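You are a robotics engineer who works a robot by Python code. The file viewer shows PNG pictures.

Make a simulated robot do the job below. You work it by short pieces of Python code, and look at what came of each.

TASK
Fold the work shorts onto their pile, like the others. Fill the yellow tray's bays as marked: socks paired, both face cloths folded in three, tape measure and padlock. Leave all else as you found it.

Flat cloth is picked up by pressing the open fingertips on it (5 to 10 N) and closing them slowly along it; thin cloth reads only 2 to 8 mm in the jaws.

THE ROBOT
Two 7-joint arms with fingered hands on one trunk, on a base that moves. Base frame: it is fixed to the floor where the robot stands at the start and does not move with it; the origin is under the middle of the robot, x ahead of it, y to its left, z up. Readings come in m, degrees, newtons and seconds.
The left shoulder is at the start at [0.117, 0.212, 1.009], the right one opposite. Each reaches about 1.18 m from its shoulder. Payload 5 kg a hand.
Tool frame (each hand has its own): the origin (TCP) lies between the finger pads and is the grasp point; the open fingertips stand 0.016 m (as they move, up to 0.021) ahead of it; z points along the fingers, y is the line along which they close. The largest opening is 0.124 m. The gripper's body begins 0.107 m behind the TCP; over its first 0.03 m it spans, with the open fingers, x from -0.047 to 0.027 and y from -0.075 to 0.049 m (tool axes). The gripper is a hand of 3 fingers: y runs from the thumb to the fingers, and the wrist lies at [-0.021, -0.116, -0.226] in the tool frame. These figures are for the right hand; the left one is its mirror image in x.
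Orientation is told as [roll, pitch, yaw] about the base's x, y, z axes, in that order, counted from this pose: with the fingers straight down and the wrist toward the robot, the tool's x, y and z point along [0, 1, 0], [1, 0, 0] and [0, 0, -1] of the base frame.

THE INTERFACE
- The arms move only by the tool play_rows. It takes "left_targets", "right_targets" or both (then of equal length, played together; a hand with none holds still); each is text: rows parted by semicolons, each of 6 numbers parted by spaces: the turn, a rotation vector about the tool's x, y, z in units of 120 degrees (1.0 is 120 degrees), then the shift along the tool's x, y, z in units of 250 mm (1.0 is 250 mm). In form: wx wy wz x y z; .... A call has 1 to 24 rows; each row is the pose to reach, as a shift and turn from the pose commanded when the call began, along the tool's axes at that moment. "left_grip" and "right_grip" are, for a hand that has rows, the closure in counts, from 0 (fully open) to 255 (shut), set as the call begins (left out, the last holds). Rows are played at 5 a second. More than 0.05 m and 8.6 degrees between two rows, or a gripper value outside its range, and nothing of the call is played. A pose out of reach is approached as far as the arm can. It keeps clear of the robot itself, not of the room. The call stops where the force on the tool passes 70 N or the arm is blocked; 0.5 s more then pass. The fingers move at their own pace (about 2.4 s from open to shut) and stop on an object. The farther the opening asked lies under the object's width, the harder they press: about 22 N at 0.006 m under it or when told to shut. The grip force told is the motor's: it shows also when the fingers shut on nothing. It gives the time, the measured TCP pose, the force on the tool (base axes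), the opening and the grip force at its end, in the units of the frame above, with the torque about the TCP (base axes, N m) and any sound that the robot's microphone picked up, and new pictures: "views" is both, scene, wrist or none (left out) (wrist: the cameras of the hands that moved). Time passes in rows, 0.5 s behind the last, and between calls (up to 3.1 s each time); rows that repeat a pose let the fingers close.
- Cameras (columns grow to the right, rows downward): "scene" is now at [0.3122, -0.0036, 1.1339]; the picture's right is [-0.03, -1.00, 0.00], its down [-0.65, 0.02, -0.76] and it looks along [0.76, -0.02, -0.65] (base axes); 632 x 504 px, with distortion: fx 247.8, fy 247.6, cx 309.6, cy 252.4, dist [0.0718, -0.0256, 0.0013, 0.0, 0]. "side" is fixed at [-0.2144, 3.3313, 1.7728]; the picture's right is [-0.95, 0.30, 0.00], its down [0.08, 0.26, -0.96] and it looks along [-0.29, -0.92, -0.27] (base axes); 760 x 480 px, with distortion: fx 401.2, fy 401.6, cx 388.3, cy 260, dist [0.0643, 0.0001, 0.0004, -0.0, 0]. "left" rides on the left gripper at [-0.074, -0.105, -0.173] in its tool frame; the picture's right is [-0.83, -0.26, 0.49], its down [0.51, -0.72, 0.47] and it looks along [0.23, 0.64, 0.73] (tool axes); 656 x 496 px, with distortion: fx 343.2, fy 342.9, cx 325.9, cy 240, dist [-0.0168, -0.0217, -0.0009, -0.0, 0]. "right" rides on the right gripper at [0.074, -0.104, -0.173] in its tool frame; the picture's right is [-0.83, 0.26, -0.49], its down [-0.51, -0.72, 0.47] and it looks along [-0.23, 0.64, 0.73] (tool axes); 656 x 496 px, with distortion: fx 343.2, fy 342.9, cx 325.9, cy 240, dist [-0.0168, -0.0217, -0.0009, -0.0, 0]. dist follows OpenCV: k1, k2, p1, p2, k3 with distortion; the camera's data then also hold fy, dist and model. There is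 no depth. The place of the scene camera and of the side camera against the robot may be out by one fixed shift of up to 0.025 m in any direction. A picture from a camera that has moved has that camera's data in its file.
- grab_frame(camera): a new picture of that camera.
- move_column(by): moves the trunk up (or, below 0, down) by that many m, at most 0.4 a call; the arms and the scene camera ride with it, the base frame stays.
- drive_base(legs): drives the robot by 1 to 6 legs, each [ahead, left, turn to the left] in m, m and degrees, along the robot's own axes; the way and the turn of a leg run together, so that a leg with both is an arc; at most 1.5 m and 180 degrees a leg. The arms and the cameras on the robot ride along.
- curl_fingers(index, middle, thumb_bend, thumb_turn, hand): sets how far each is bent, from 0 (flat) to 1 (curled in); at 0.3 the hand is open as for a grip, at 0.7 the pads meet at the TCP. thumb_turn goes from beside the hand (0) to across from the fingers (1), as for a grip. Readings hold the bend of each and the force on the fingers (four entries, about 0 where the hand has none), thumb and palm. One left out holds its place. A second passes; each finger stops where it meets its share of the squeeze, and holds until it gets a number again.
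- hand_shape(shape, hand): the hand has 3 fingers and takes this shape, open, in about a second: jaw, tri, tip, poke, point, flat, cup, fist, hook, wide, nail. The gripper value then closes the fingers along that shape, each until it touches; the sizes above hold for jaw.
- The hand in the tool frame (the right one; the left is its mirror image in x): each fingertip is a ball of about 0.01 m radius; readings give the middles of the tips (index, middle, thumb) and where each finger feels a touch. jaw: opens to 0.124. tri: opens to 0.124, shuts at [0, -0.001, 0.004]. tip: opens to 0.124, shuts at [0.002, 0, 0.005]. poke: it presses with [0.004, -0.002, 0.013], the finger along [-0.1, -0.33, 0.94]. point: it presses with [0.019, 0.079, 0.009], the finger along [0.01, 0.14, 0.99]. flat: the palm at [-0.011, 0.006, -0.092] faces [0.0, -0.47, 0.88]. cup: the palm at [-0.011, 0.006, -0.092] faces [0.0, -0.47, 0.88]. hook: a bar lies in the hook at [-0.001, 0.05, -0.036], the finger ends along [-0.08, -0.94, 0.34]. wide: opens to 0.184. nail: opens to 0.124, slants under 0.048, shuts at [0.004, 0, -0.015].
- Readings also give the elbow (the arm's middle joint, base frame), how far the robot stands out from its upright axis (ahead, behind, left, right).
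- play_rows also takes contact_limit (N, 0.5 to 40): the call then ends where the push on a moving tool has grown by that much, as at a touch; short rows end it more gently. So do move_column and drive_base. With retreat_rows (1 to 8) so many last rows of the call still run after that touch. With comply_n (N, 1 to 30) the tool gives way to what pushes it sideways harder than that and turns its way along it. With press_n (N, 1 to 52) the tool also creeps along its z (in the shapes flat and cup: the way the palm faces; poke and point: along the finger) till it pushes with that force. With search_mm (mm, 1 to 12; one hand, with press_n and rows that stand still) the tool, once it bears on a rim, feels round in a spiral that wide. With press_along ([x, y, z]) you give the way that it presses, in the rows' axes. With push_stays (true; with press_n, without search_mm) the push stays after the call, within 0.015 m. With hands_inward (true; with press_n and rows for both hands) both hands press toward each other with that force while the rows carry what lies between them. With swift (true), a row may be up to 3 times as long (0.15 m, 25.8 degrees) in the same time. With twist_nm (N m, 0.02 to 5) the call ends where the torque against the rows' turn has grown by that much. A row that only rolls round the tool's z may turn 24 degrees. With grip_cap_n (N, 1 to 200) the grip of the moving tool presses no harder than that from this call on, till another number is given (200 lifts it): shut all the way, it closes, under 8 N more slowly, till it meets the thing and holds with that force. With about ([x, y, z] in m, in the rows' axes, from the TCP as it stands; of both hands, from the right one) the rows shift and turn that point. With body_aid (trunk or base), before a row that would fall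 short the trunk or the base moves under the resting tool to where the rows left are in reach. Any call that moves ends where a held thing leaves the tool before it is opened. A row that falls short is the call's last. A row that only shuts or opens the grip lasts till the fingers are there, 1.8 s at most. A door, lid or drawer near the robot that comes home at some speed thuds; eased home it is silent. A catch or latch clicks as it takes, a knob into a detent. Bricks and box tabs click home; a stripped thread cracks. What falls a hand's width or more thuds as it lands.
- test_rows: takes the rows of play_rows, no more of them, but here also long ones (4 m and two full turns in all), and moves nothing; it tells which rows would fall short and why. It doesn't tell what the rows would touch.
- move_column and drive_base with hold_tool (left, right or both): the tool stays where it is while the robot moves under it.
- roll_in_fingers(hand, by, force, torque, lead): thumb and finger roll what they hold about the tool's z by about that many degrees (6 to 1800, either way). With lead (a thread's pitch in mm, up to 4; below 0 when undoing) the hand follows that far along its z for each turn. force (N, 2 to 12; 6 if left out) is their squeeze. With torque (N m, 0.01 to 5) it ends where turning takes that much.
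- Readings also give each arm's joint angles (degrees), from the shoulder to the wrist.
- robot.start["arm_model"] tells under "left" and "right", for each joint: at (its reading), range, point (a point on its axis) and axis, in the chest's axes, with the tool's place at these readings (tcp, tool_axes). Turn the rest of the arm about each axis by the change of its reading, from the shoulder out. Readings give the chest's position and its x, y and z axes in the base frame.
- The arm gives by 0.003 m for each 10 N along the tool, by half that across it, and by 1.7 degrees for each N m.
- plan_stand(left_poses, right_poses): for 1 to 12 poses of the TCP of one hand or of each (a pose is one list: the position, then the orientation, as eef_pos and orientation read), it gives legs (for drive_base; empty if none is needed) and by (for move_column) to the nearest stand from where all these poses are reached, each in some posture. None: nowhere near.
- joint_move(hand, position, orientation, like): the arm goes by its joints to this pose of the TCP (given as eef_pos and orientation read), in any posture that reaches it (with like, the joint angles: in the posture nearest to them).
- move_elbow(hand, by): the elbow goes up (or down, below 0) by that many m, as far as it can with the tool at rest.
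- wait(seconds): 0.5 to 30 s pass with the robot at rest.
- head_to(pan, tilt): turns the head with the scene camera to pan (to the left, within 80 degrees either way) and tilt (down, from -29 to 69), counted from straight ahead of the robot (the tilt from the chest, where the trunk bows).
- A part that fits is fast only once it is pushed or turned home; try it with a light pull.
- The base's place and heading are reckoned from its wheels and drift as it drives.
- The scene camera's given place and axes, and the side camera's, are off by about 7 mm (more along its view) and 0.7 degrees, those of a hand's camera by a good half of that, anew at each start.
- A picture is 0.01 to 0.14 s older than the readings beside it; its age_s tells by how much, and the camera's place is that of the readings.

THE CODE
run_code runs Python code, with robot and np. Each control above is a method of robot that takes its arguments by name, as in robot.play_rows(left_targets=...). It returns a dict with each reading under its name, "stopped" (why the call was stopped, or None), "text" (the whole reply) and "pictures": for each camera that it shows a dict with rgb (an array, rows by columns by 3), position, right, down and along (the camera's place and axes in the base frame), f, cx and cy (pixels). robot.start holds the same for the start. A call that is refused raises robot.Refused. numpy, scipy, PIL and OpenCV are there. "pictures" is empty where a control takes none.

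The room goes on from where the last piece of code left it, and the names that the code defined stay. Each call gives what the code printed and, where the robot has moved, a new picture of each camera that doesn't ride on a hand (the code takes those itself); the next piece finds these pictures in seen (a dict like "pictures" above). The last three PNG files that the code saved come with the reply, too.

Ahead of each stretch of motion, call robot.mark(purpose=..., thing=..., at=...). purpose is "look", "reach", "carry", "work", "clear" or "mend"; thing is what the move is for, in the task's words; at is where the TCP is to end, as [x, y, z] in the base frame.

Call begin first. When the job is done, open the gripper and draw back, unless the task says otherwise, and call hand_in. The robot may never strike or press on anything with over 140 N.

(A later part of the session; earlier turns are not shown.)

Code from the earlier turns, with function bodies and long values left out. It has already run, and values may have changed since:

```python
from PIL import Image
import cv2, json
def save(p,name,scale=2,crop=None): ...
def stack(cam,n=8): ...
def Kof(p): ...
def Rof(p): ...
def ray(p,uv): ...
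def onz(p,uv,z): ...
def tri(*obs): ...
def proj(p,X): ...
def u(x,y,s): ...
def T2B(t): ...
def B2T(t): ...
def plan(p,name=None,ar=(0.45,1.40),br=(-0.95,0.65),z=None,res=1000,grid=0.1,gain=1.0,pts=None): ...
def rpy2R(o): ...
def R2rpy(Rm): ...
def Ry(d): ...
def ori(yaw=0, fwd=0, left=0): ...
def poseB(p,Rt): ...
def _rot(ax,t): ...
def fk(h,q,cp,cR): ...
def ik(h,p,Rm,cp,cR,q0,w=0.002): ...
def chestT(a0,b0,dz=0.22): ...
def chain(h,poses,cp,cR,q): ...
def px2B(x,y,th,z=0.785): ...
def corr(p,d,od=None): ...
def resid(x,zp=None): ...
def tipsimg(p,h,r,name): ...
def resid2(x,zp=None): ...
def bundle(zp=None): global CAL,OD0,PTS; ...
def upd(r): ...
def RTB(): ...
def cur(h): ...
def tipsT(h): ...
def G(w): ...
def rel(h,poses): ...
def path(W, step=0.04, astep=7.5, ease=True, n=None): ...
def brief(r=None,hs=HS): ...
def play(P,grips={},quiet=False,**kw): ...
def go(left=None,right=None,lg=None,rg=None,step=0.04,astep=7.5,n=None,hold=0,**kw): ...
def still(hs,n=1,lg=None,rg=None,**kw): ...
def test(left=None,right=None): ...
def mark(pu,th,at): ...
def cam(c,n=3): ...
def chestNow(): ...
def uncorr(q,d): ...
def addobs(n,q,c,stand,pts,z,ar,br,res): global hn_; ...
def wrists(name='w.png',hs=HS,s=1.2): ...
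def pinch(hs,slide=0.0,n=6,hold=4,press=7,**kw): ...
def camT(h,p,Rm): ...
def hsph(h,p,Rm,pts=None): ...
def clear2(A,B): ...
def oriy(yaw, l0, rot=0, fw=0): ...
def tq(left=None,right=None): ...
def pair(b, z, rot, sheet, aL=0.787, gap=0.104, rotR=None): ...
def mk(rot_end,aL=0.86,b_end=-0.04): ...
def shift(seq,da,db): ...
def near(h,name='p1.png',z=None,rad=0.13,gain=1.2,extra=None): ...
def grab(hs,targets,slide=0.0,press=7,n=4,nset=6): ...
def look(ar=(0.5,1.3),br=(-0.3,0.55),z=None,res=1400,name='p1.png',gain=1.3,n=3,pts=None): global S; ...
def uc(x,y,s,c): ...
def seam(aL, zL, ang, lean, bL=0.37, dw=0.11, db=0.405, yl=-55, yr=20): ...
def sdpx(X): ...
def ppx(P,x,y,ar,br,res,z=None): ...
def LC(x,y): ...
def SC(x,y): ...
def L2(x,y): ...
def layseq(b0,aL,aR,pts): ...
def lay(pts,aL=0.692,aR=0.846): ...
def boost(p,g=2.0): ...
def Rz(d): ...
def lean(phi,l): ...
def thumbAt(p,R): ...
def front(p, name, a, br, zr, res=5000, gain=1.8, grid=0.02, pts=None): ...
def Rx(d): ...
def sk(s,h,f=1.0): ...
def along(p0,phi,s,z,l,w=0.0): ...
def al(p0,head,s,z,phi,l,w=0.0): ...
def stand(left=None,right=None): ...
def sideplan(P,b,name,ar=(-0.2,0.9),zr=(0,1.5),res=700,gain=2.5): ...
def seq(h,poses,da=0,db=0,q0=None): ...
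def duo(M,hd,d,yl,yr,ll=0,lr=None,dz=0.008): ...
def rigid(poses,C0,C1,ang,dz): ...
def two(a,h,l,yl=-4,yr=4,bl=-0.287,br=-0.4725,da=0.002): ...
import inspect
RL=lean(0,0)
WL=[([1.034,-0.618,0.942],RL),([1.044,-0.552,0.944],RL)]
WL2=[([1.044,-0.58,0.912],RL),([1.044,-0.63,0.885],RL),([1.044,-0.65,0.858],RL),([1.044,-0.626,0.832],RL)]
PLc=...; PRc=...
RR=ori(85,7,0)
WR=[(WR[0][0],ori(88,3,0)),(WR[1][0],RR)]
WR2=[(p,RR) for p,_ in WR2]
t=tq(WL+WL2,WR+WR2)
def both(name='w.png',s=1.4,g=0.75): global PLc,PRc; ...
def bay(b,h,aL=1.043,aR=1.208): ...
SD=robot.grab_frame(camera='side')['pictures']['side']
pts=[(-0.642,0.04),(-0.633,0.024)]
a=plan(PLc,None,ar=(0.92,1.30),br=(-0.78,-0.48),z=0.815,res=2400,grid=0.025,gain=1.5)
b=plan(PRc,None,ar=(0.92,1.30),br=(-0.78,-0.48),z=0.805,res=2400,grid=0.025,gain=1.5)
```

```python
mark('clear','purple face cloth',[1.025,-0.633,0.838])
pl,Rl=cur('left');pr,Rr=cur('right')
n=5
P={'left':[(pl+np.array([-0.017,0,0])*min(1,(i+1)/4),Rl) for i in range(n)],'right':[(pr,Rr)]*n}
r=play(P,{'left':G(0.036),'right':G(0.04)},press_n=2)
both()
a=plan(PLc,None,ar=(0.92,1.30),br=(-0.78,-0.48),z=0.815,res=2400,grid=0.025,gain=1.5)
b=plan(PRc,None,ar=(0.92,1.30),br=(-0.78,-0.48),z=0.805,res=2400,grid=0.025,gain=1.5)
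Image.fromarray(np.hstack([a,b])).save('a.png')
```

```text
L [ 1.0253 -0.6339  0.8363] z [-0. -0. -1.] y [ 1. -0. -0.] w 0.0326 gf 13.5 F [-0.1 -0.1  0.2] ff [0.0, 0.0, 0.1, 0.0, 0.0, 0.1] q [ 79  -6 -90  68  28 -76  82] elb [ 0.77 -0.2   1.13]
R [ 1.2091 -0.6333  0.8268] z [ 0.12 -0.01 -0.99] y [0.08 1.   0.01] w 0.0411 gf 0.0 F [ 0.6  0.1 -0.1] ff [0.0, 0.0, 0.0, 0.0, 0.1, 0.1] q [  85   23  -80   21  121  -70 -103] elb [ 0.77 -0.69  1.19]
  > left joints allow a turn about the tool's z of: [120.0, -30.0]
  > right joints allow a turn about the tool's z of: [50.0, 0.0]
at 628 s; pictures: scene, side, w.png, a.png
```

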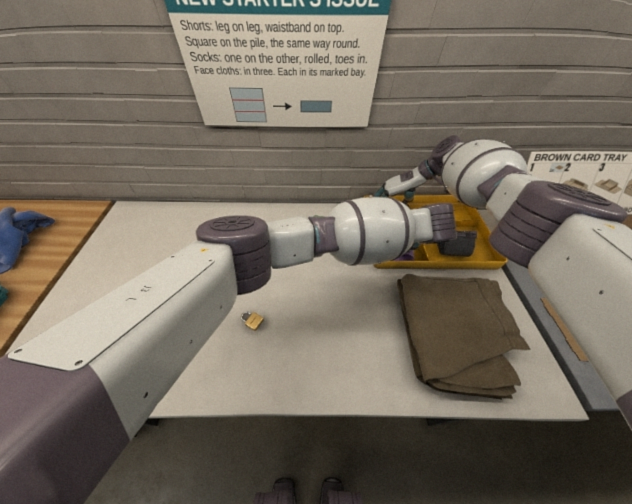

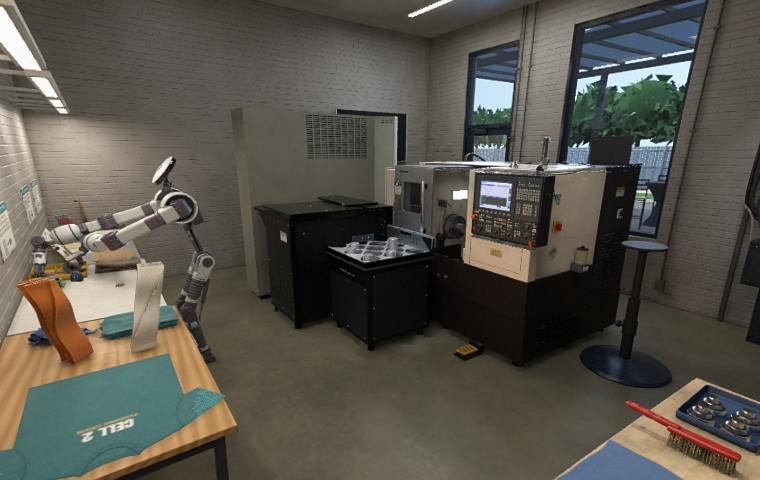

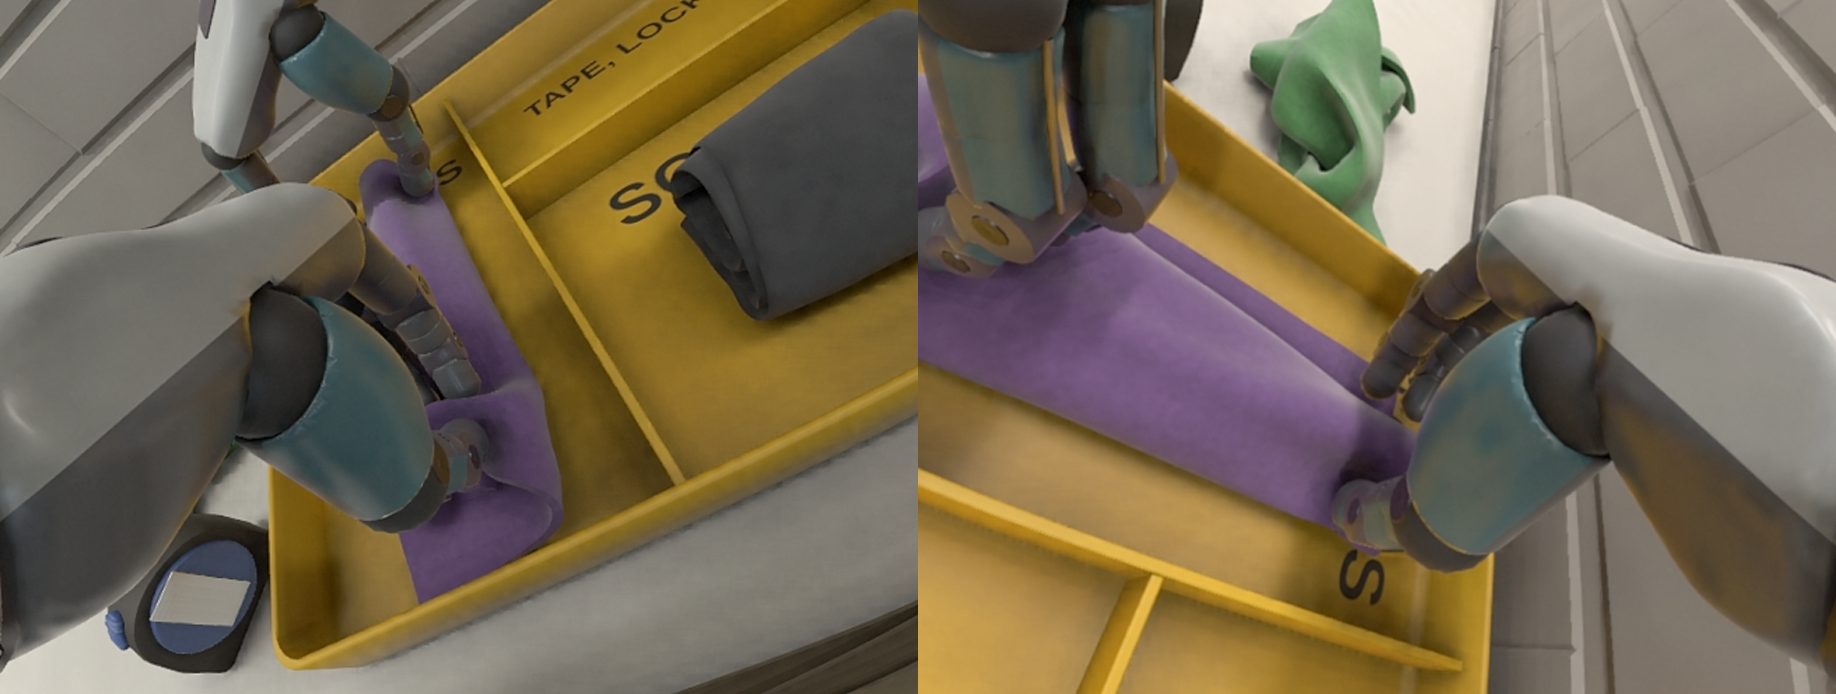

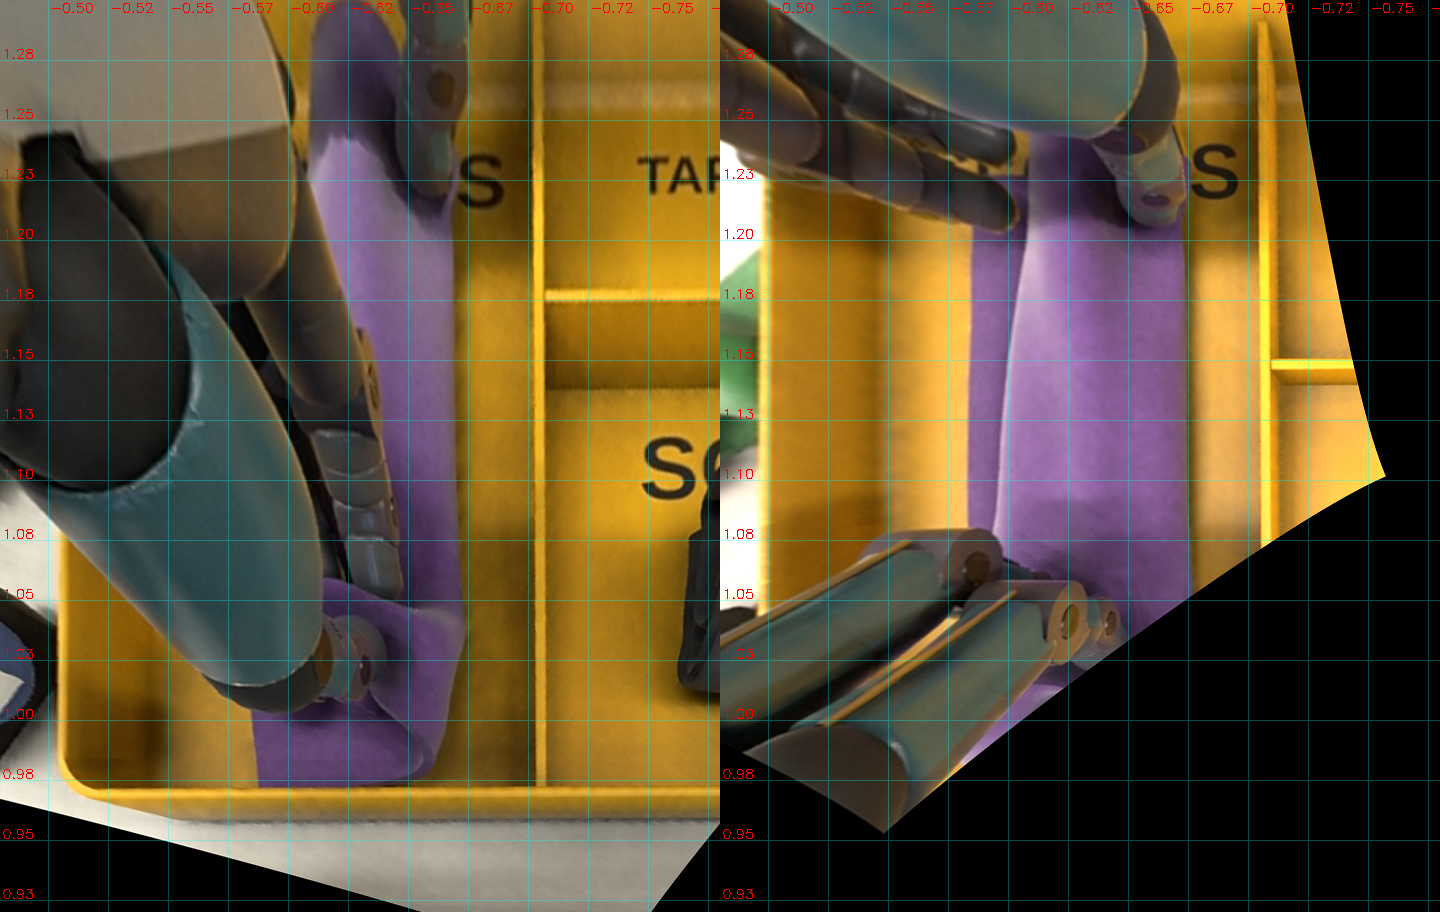

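```python
mark('clear','purple face cloth',[1.03,-0.633,0.885])
go(left=[([1.03,-0.633,0.885],RL)],right=[([1.205,-0.633,0.875],RR)],step=0.02)
both()
save(PLc,'b.png',3.5,crop=(200,80,500,460))
a=plan(PLc,None,ar=(0.92,1.30),br=(-0.78,-0.48),z=0.82,res=2400,grid=0.025,gain=1.5)
b=plan(PRc,None,ar=(0.92,1.30),br=(-0.78,-0.48),z=0.81,res=2400,grid=0.025,gain=1.5)
Image.fromarray(np.hstack([a,b])).save('a.png')
```

```text
STOPPED: stopped in row 4 (left hand): the held thing left the tool; the commanded pose is now the measured one
L [ 1.0291 -0.6319  0.8602] z [-0.   -0.01 -1.  ] y [ 1. -0. -0.] w 0.0354 gf 0.0 F [-0.3  0.7  0.3] ff [0.1, 0.0, 0.0, 0.0, 0.0, 0.0] q [ 80  -5 -88  71  28 -78  82] elb [ 0.78 -0.19  1.13]
R [ 1.209  -0.6338  0.851 ] z [ 0.12 -0.01 -0.99] y [0.09 1.   0.01] w 0.0411 gf 0.1 F [1.  0.2 0.5] ff [0.0, 0.0, 0.0, 0.0, 0.0, 0.2] q [ 86  28 -78  30 119 -69 -98] elb [ 0.76 -0.73  1.19]
  > left joints allow a turn about the tool's z of: [120.0, -30.0]
  > right joints allow a turn about the tool's z of: [50.0, 0.0]
at 629 s; pictures: scene, side, w.png, b.png, a.png
```

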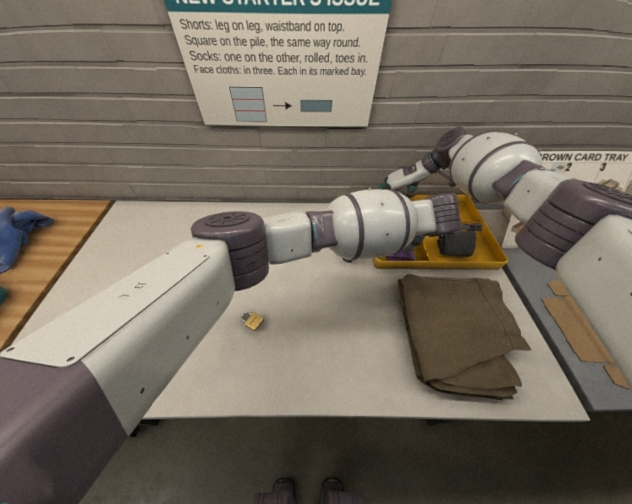

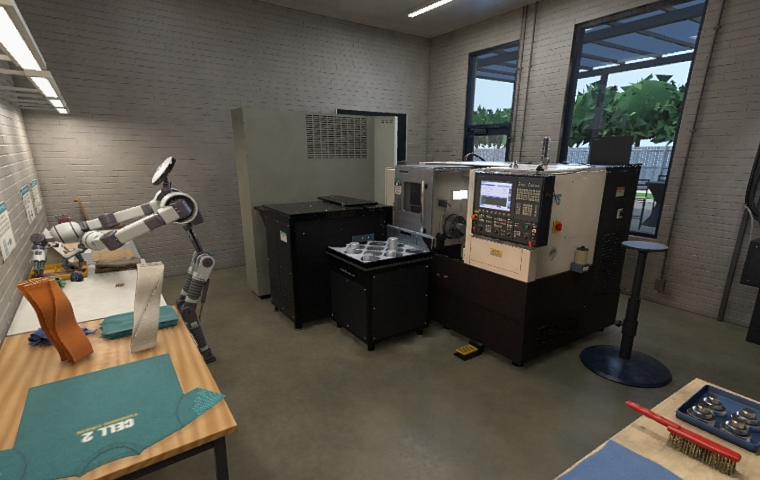

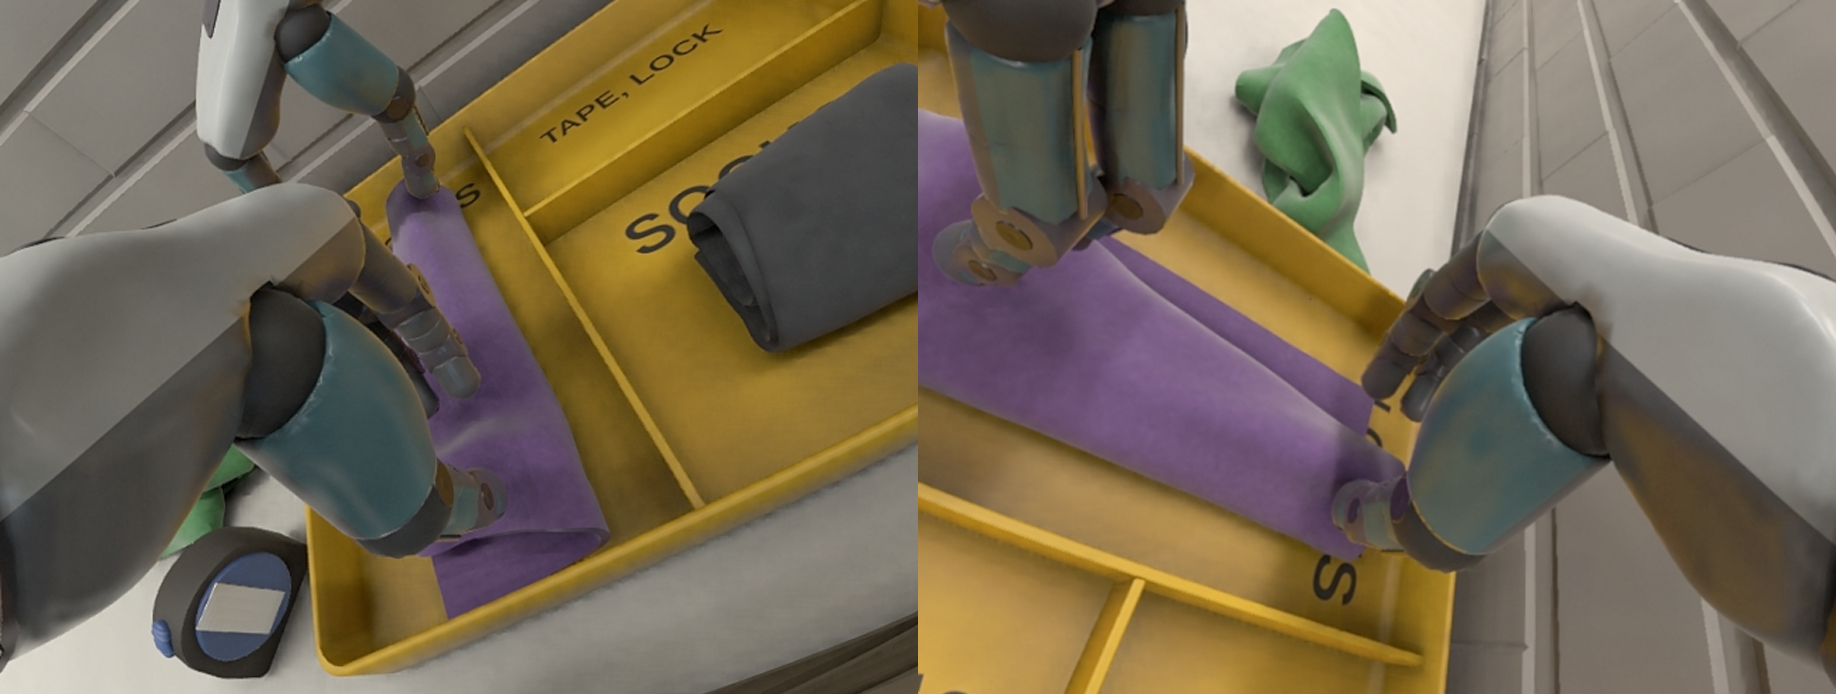

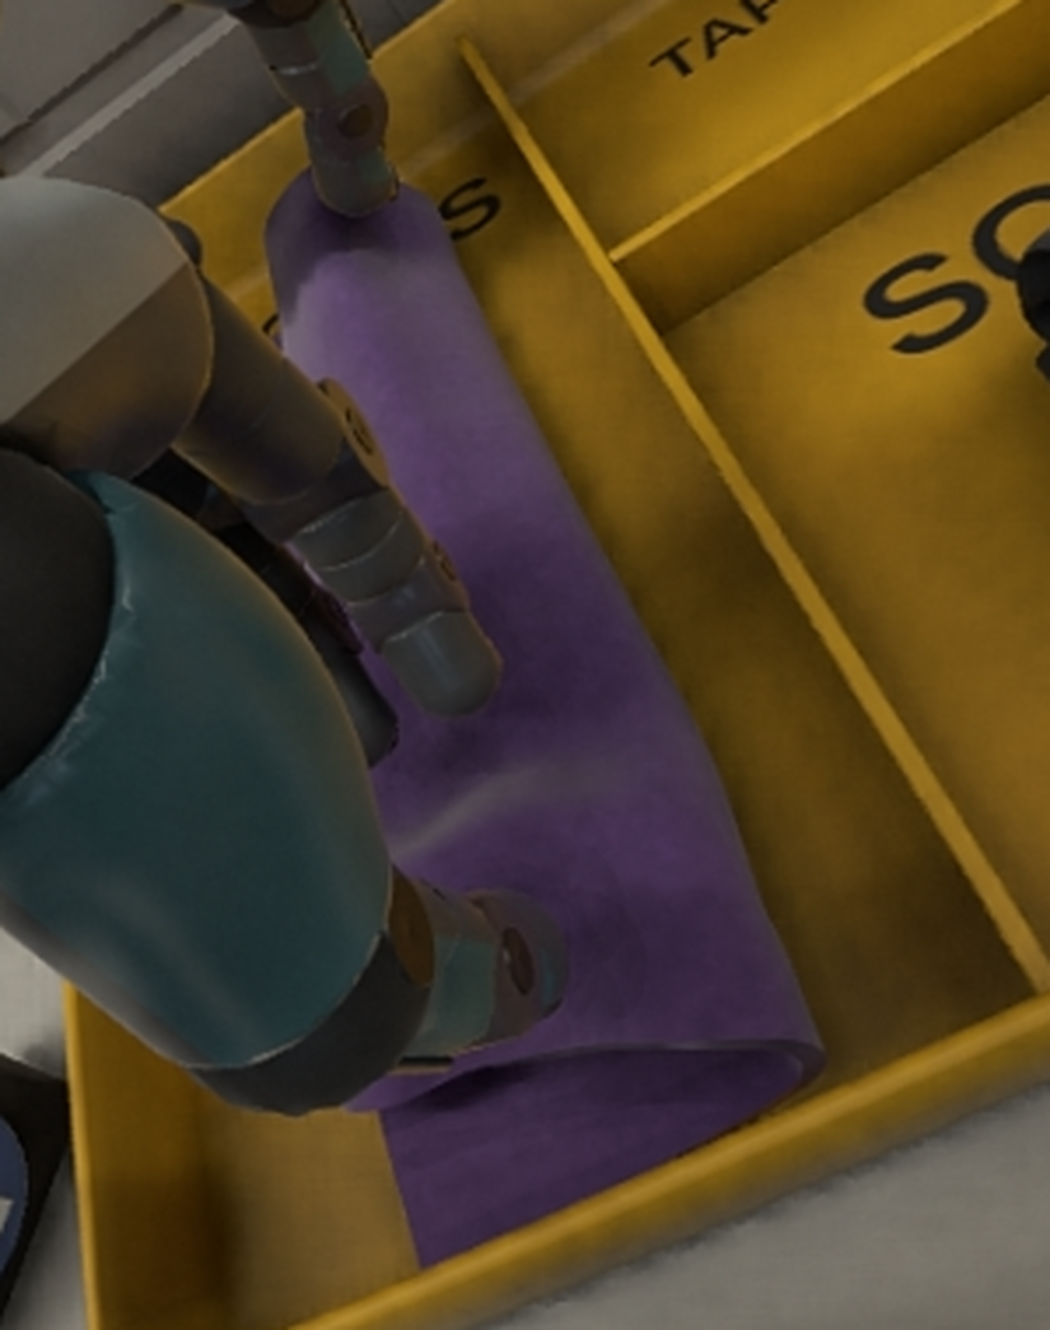

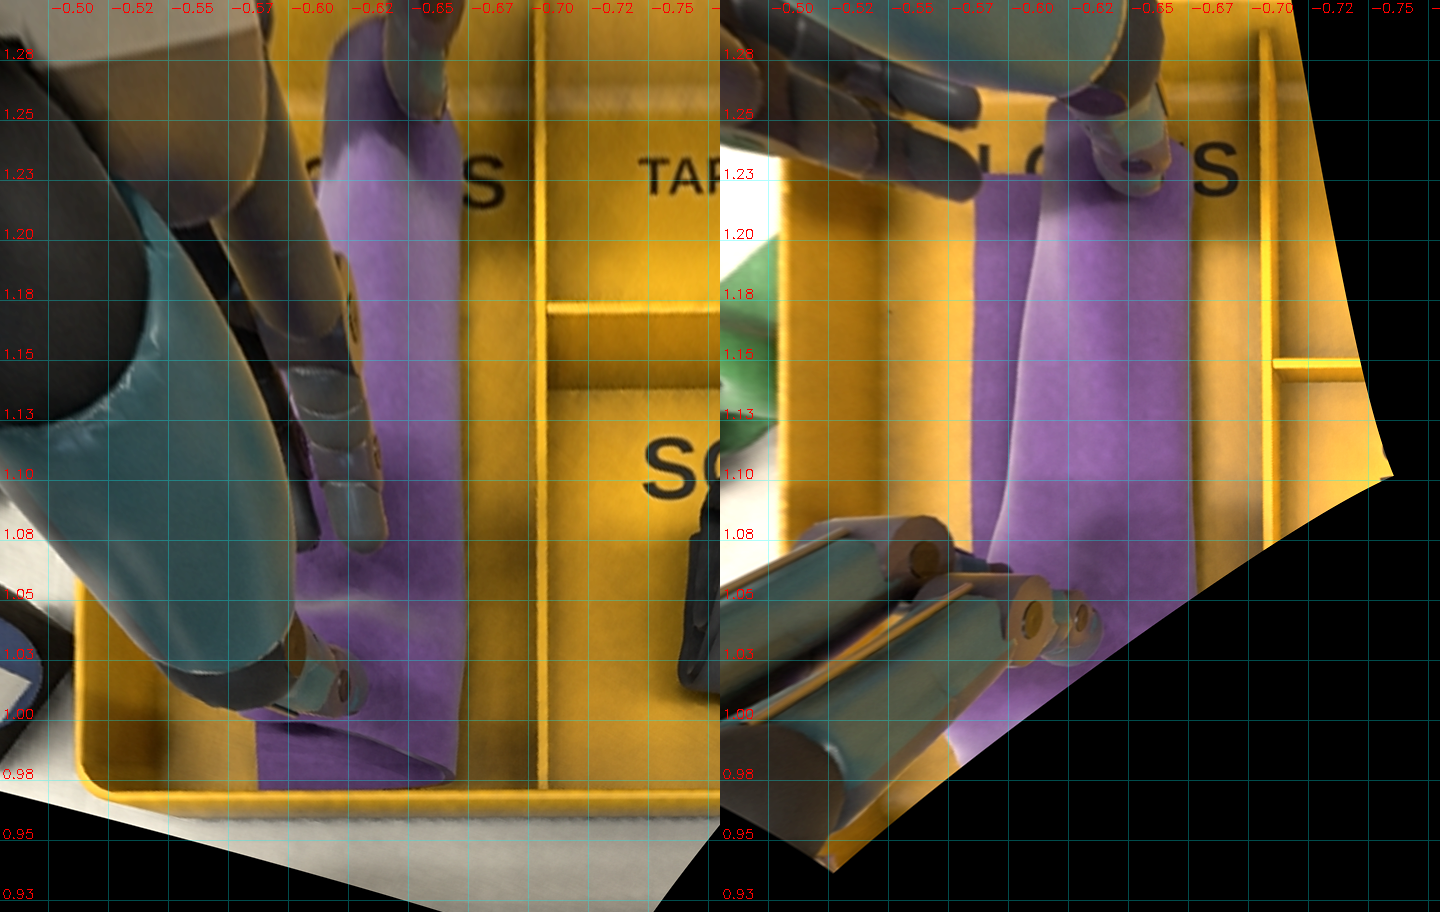

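```python
mark('work','purple face cloth: smooth it flat',[1.208,-0.638,0.824])
go(left=[([1.04,-0.62,0.862],RL)],right=[([1.208,-0.652,0.866],RR)],rg=G(0.009),step=0.008,quiet=True)
go(left=[([1.046,-0.612,0.836],RL)],right=[([1.206,-0.640,0.826],RR)],rg=G(0.032),step=0.011,quiet=True)
r=still(['left','right'],4,press_n=3)
both()
a=plan(PLc,None,ar=(0.92,1.30),br=(-0.78,-0.48),z=0.82,res=2400,grid=0.025,gain=1.5)
b=plan(PRc,None,ar=(0.92,1.30),br=(-0.78,-0.48),z=0.81,res=2400,grid=0.025,gain=1.5)
Image.fromarray(np.hstack([a,b])).save('a.png')
```

```text
L [ 1.046  -0.6119  0.8344] z [-0.  0. -1.] y [ 1. -0. -0.] w 0.0374 gf 0.1 F [-0.  -0.1  1.7] ff [0.1, 0.1, 0.0, 0.0, 0.0, 0.0] q [ 79  -4 -88  68  28 -74  80] elb [ 0.77 -0.18  1.13]
R [ 1.2059 -0.6398  0.8222] z [ 0.12  0.01 -0.99] y [0.09 1.   0.02] w 0.0289 gf 0.0 F [0.6 0.5 0.6] ff [0.0, 0.0, 0.0, 0.0, 0.0, 0.1] q [  84   22  -76   18  118  -71 -105] elb [ 0.77 -0.69  1.18]
  > left_mean force: [-0.32, -0.26, 1.3]
  > right_mean force: [0.32, 0.57, 0.45]
  > left joints allow a turn about the tool's z of: [120.0, -30.0]
  > right joints allow a turn about the tool's z of: [50.0, 0.0]
at 633 s; pictures: scene, side, w.png, a.png
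```

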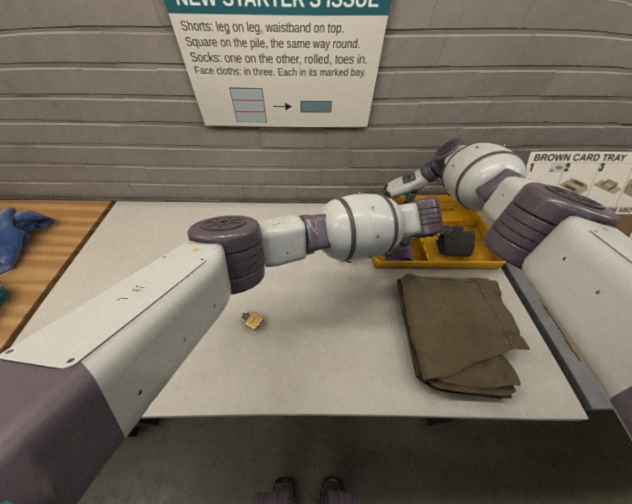

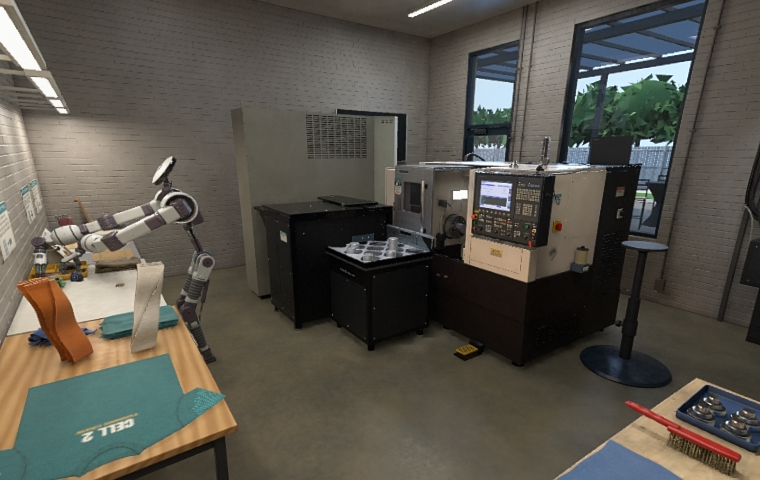

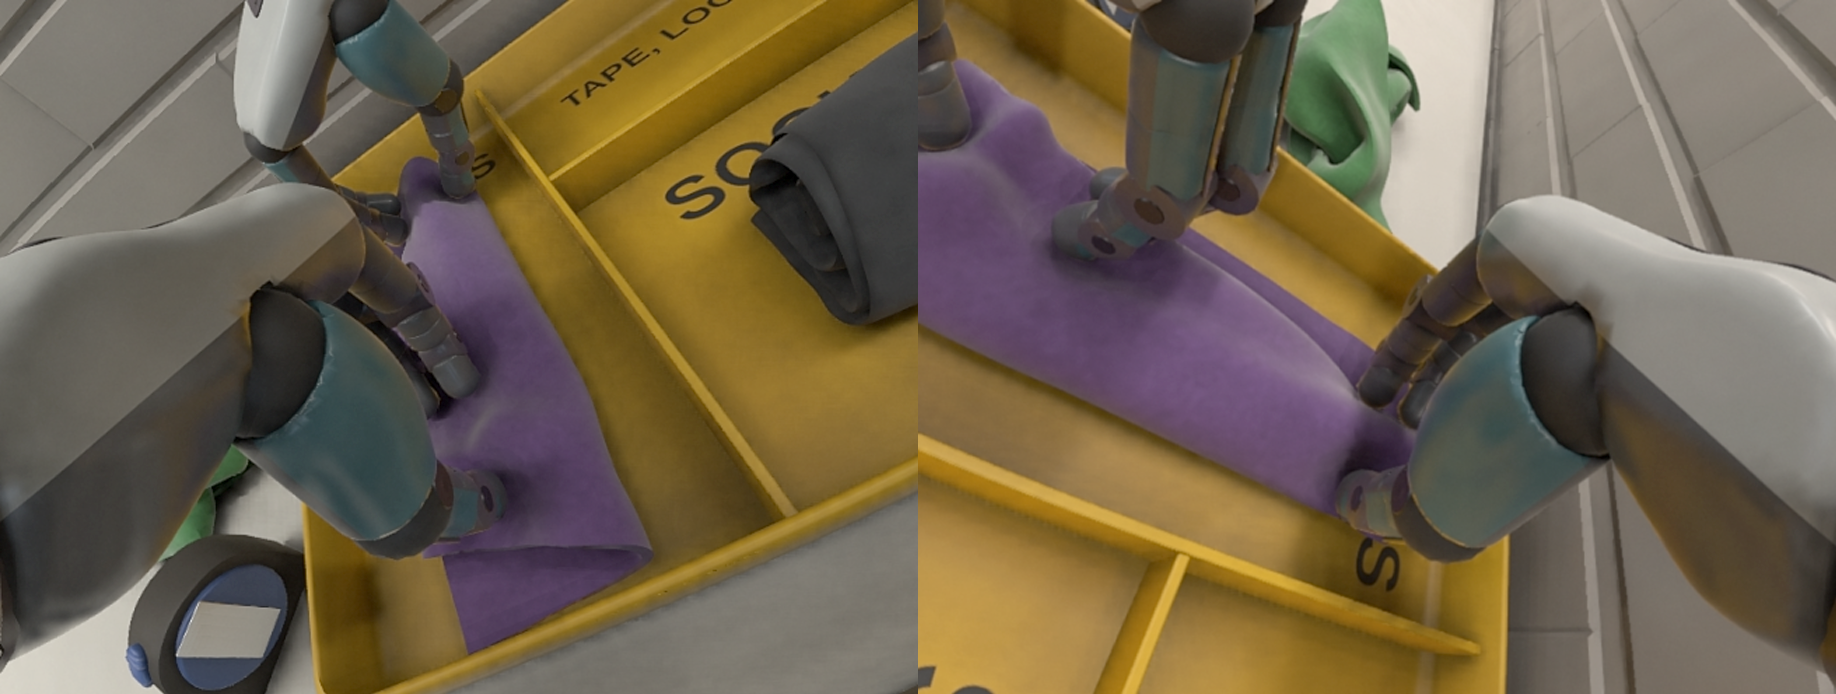

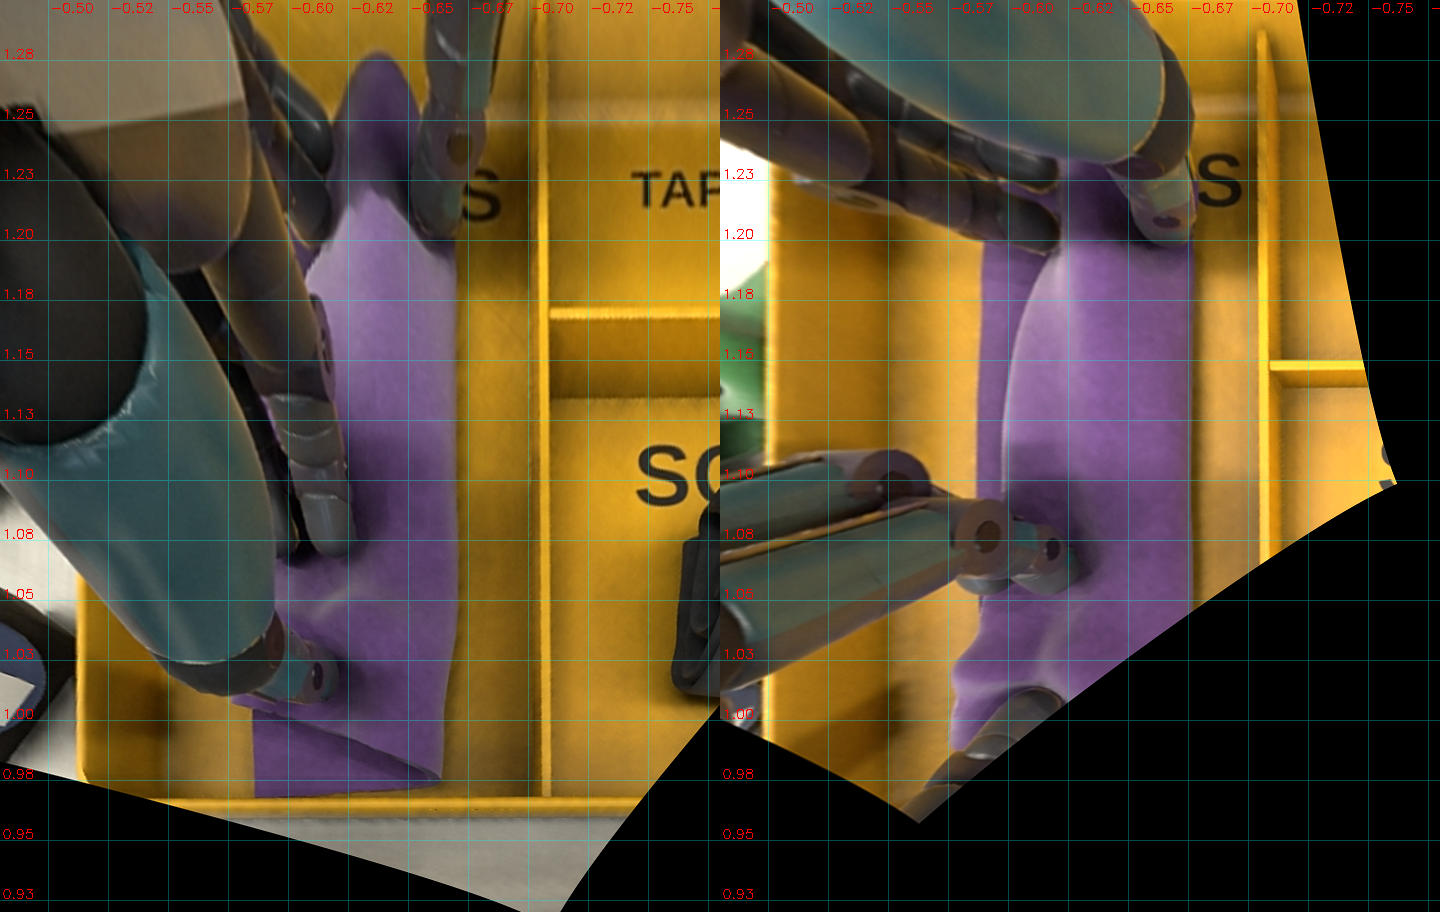

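```python
pl,Rl=cur('left');pr,Rr=cur('right')
r=still(['left','right'],3,press_n=4,quiet=True)
pl,Rl=cur('left');pr,Rr=cur('right')
n=4
P={'left':[(pl+np.array([-0.013,0,0])*min(1,(i+1)/3),Rl) for i in range(n)],'right':[(pr+np.array([0,0.012,0])*min(1,(i+1)/3),Rr) for i in range(n)]}
r=play(P,{'left':G(0.063),'right':G(0.053)},press_n=4)
both()
a=plan(PLc,None,ar=(0.92,1.30),br=(-0.78,-0.48),z=0.82,res=2400,grid=0.025,gain=1.5)
b=plan(PRc,None,ar=(0.92,1.30),br=(-0.78,-0.48),z=0.81,res=2400,grid=0.025,gain=1.5)
Image.fromarray(np.hstack([a,b])).save('a.png')
```

```text
L [ 1.0337 -0.6115  0.8314] z [ 0.  0. -1.] y [ 1. -0.  0.] w 0.0527 gf 13.7 F [ 1.4 -0.2  2.1] ff [0.0, 0.1, 0.0, 0.0, 0.0, 0.1] q [ 78  -4 -89  70  26 -76  81] elb [ 0.77 -0.18  1.12]
R [ 1.2062 -0.6272  0.8165] z [ 0.12  0.01 -0.99] y [0.09 1.   0.02] w 0.0422 gf 10.6 F [-0.1  0.7  1.2] ff [0.0, 0.0, 0.0, 0.0, 0.0, 0.1] q [  84   22  -75   19  118  -71 -104] elb [ 0.77 -0.68  1.18]
  > left joints allow a turn about the tool's z of: [120.0, -30.0]
  > right joints allow a turn about the tool's z of: [50.0, 0.0]
at 636 s; pictures: scene, side, w.png, a.png
```

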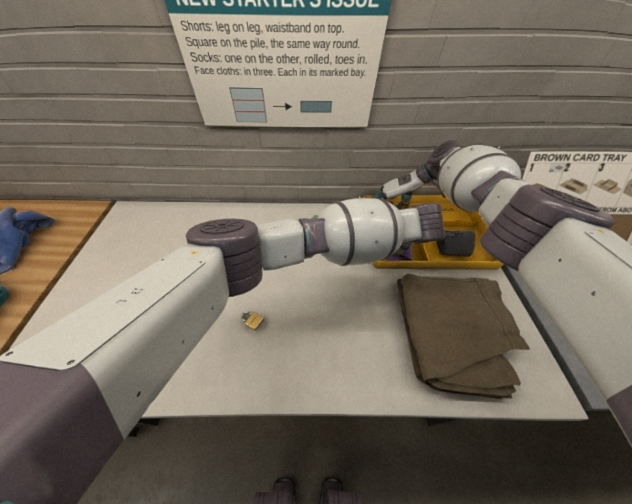

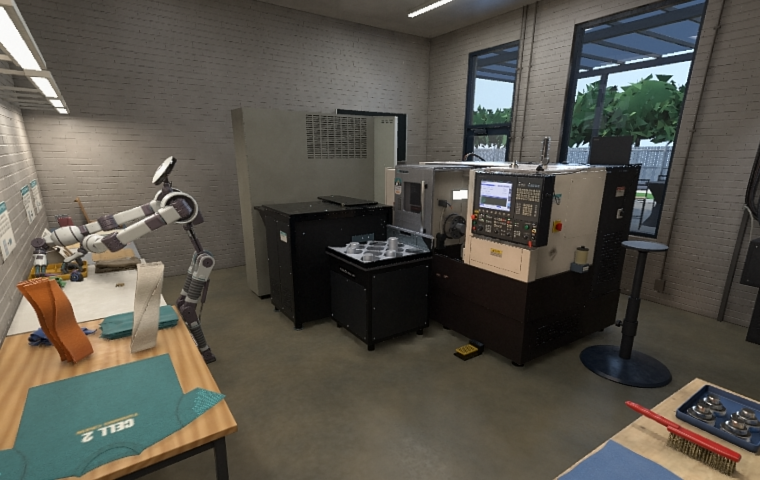

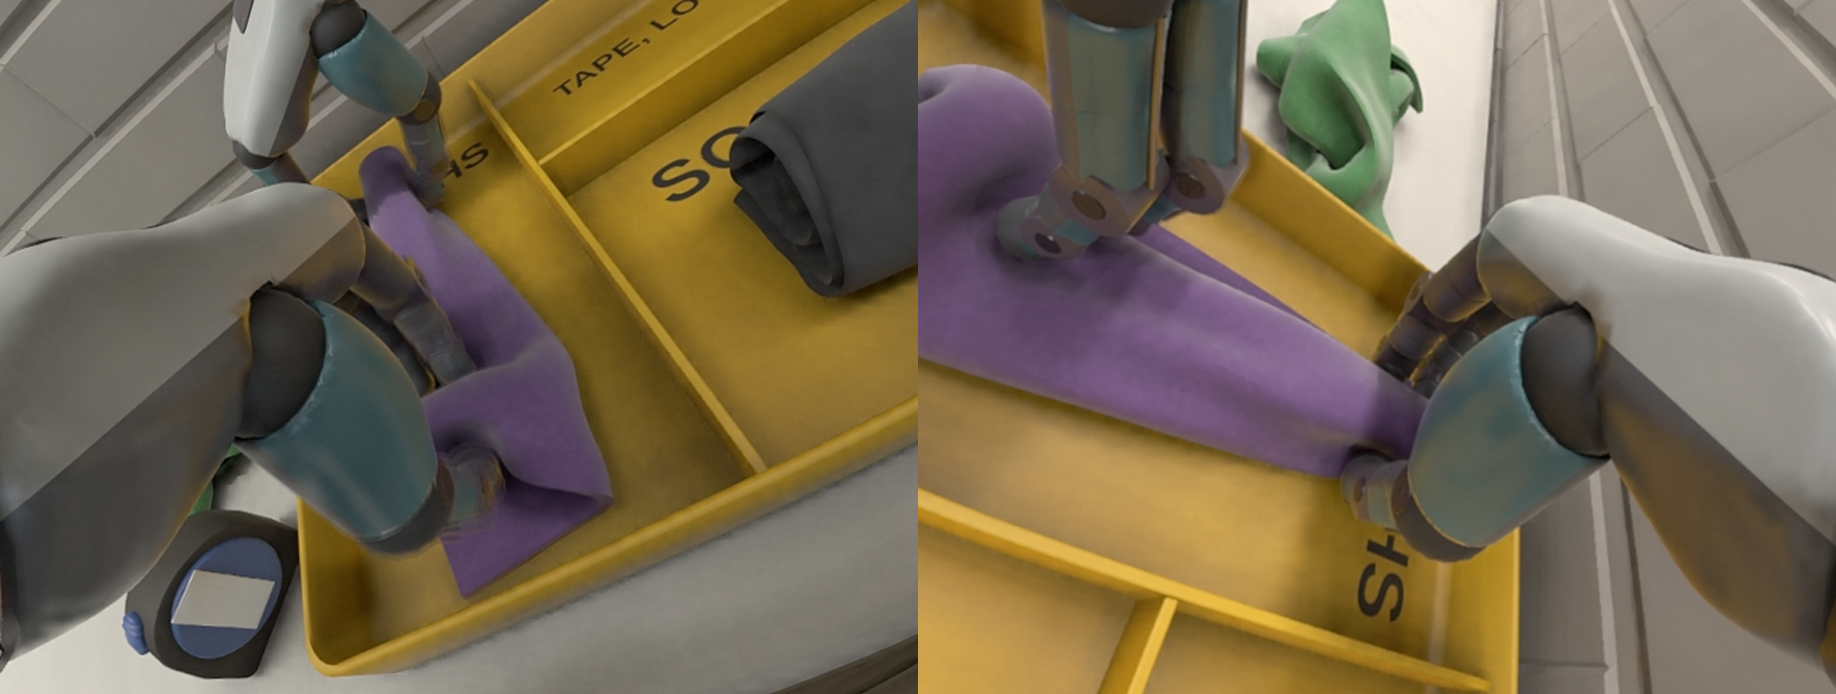

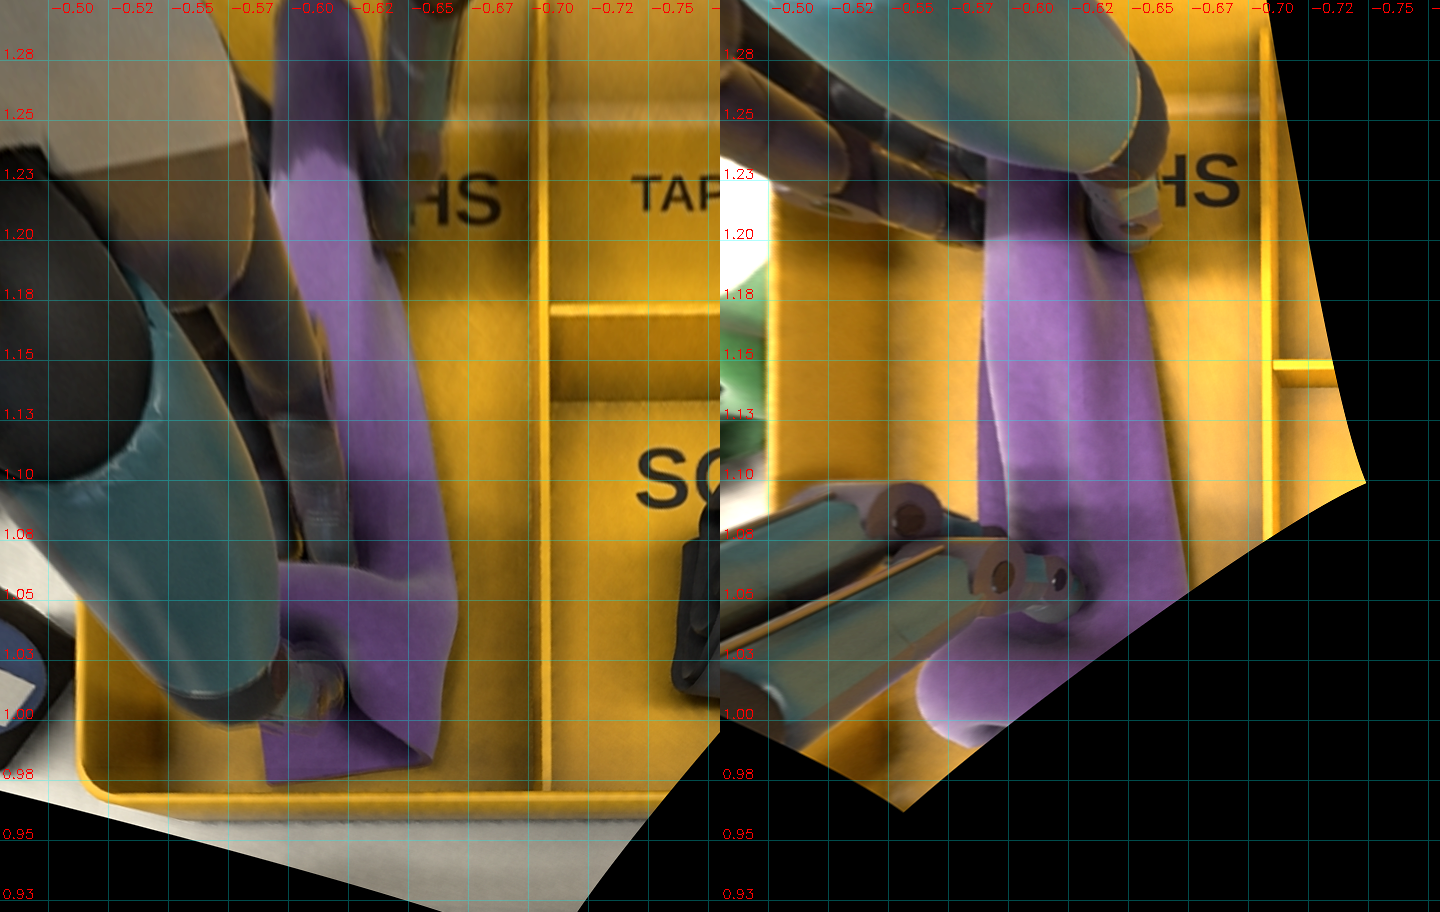

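```python
print(r['text'][:1500])
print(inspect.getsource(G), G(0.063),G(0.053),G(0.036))
both()
a=plan(PLc,None,ar=(0.92,1.30),br=(-0.78,-0.48),z=0.82,res=2400,grid=0.025,gain=1.5)
b=plan(PRc,None,ar=(0.92,1.30),br=(-0.78,-0.48),z=0.81,res=2400,grid=0.025,gain=1.5)
Image.fromarray(np.hstack([a,b])).save('a.png')
```

```text
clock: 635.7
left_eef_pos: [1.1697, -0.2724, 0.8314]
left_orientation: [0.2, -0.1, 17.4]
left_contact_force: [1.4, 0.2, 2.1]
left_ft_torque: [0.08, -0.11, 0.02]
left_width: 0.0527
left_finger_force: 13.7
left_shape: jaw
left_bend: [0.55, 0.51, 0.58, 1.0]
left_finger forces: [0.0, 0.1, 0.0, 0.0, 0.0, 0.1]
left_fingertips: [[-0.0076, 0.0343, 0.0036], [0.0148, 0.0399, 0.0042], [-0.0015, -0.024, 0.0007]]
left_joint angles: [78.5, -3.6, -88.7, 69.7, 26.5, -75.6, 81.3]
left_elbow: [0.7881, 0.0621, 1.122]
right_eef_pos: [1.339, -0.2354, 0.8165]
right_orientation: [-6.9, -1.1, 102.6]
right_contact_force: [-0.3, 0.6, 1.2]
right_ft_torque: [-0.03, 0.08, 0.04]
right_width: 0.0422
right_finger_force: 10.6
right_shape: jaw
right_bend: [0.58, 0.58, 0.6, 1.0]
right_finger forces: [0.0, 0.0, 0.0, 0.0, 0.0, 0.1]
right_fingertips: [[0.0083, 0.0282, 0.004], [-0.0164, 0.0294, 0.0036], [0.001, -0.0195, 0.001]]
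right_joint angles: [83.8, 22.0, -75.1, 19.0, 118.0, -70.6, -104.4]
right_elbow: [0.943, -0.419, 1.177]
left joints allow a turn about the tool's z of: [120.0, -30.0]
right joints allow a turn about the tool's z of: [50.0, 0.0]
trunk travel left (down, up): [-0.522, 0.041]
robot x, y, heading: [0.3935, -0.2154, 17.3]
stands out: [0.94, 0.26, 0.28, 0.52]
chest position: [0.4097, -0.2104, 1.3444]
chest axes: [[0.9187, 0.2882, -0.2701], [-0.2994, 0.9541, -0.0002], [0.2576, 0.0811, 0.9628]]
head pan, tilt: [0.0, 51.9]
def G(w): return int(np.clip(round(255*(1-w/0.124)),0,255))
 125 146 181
at 636 s; pictures: w.png, a.png
```

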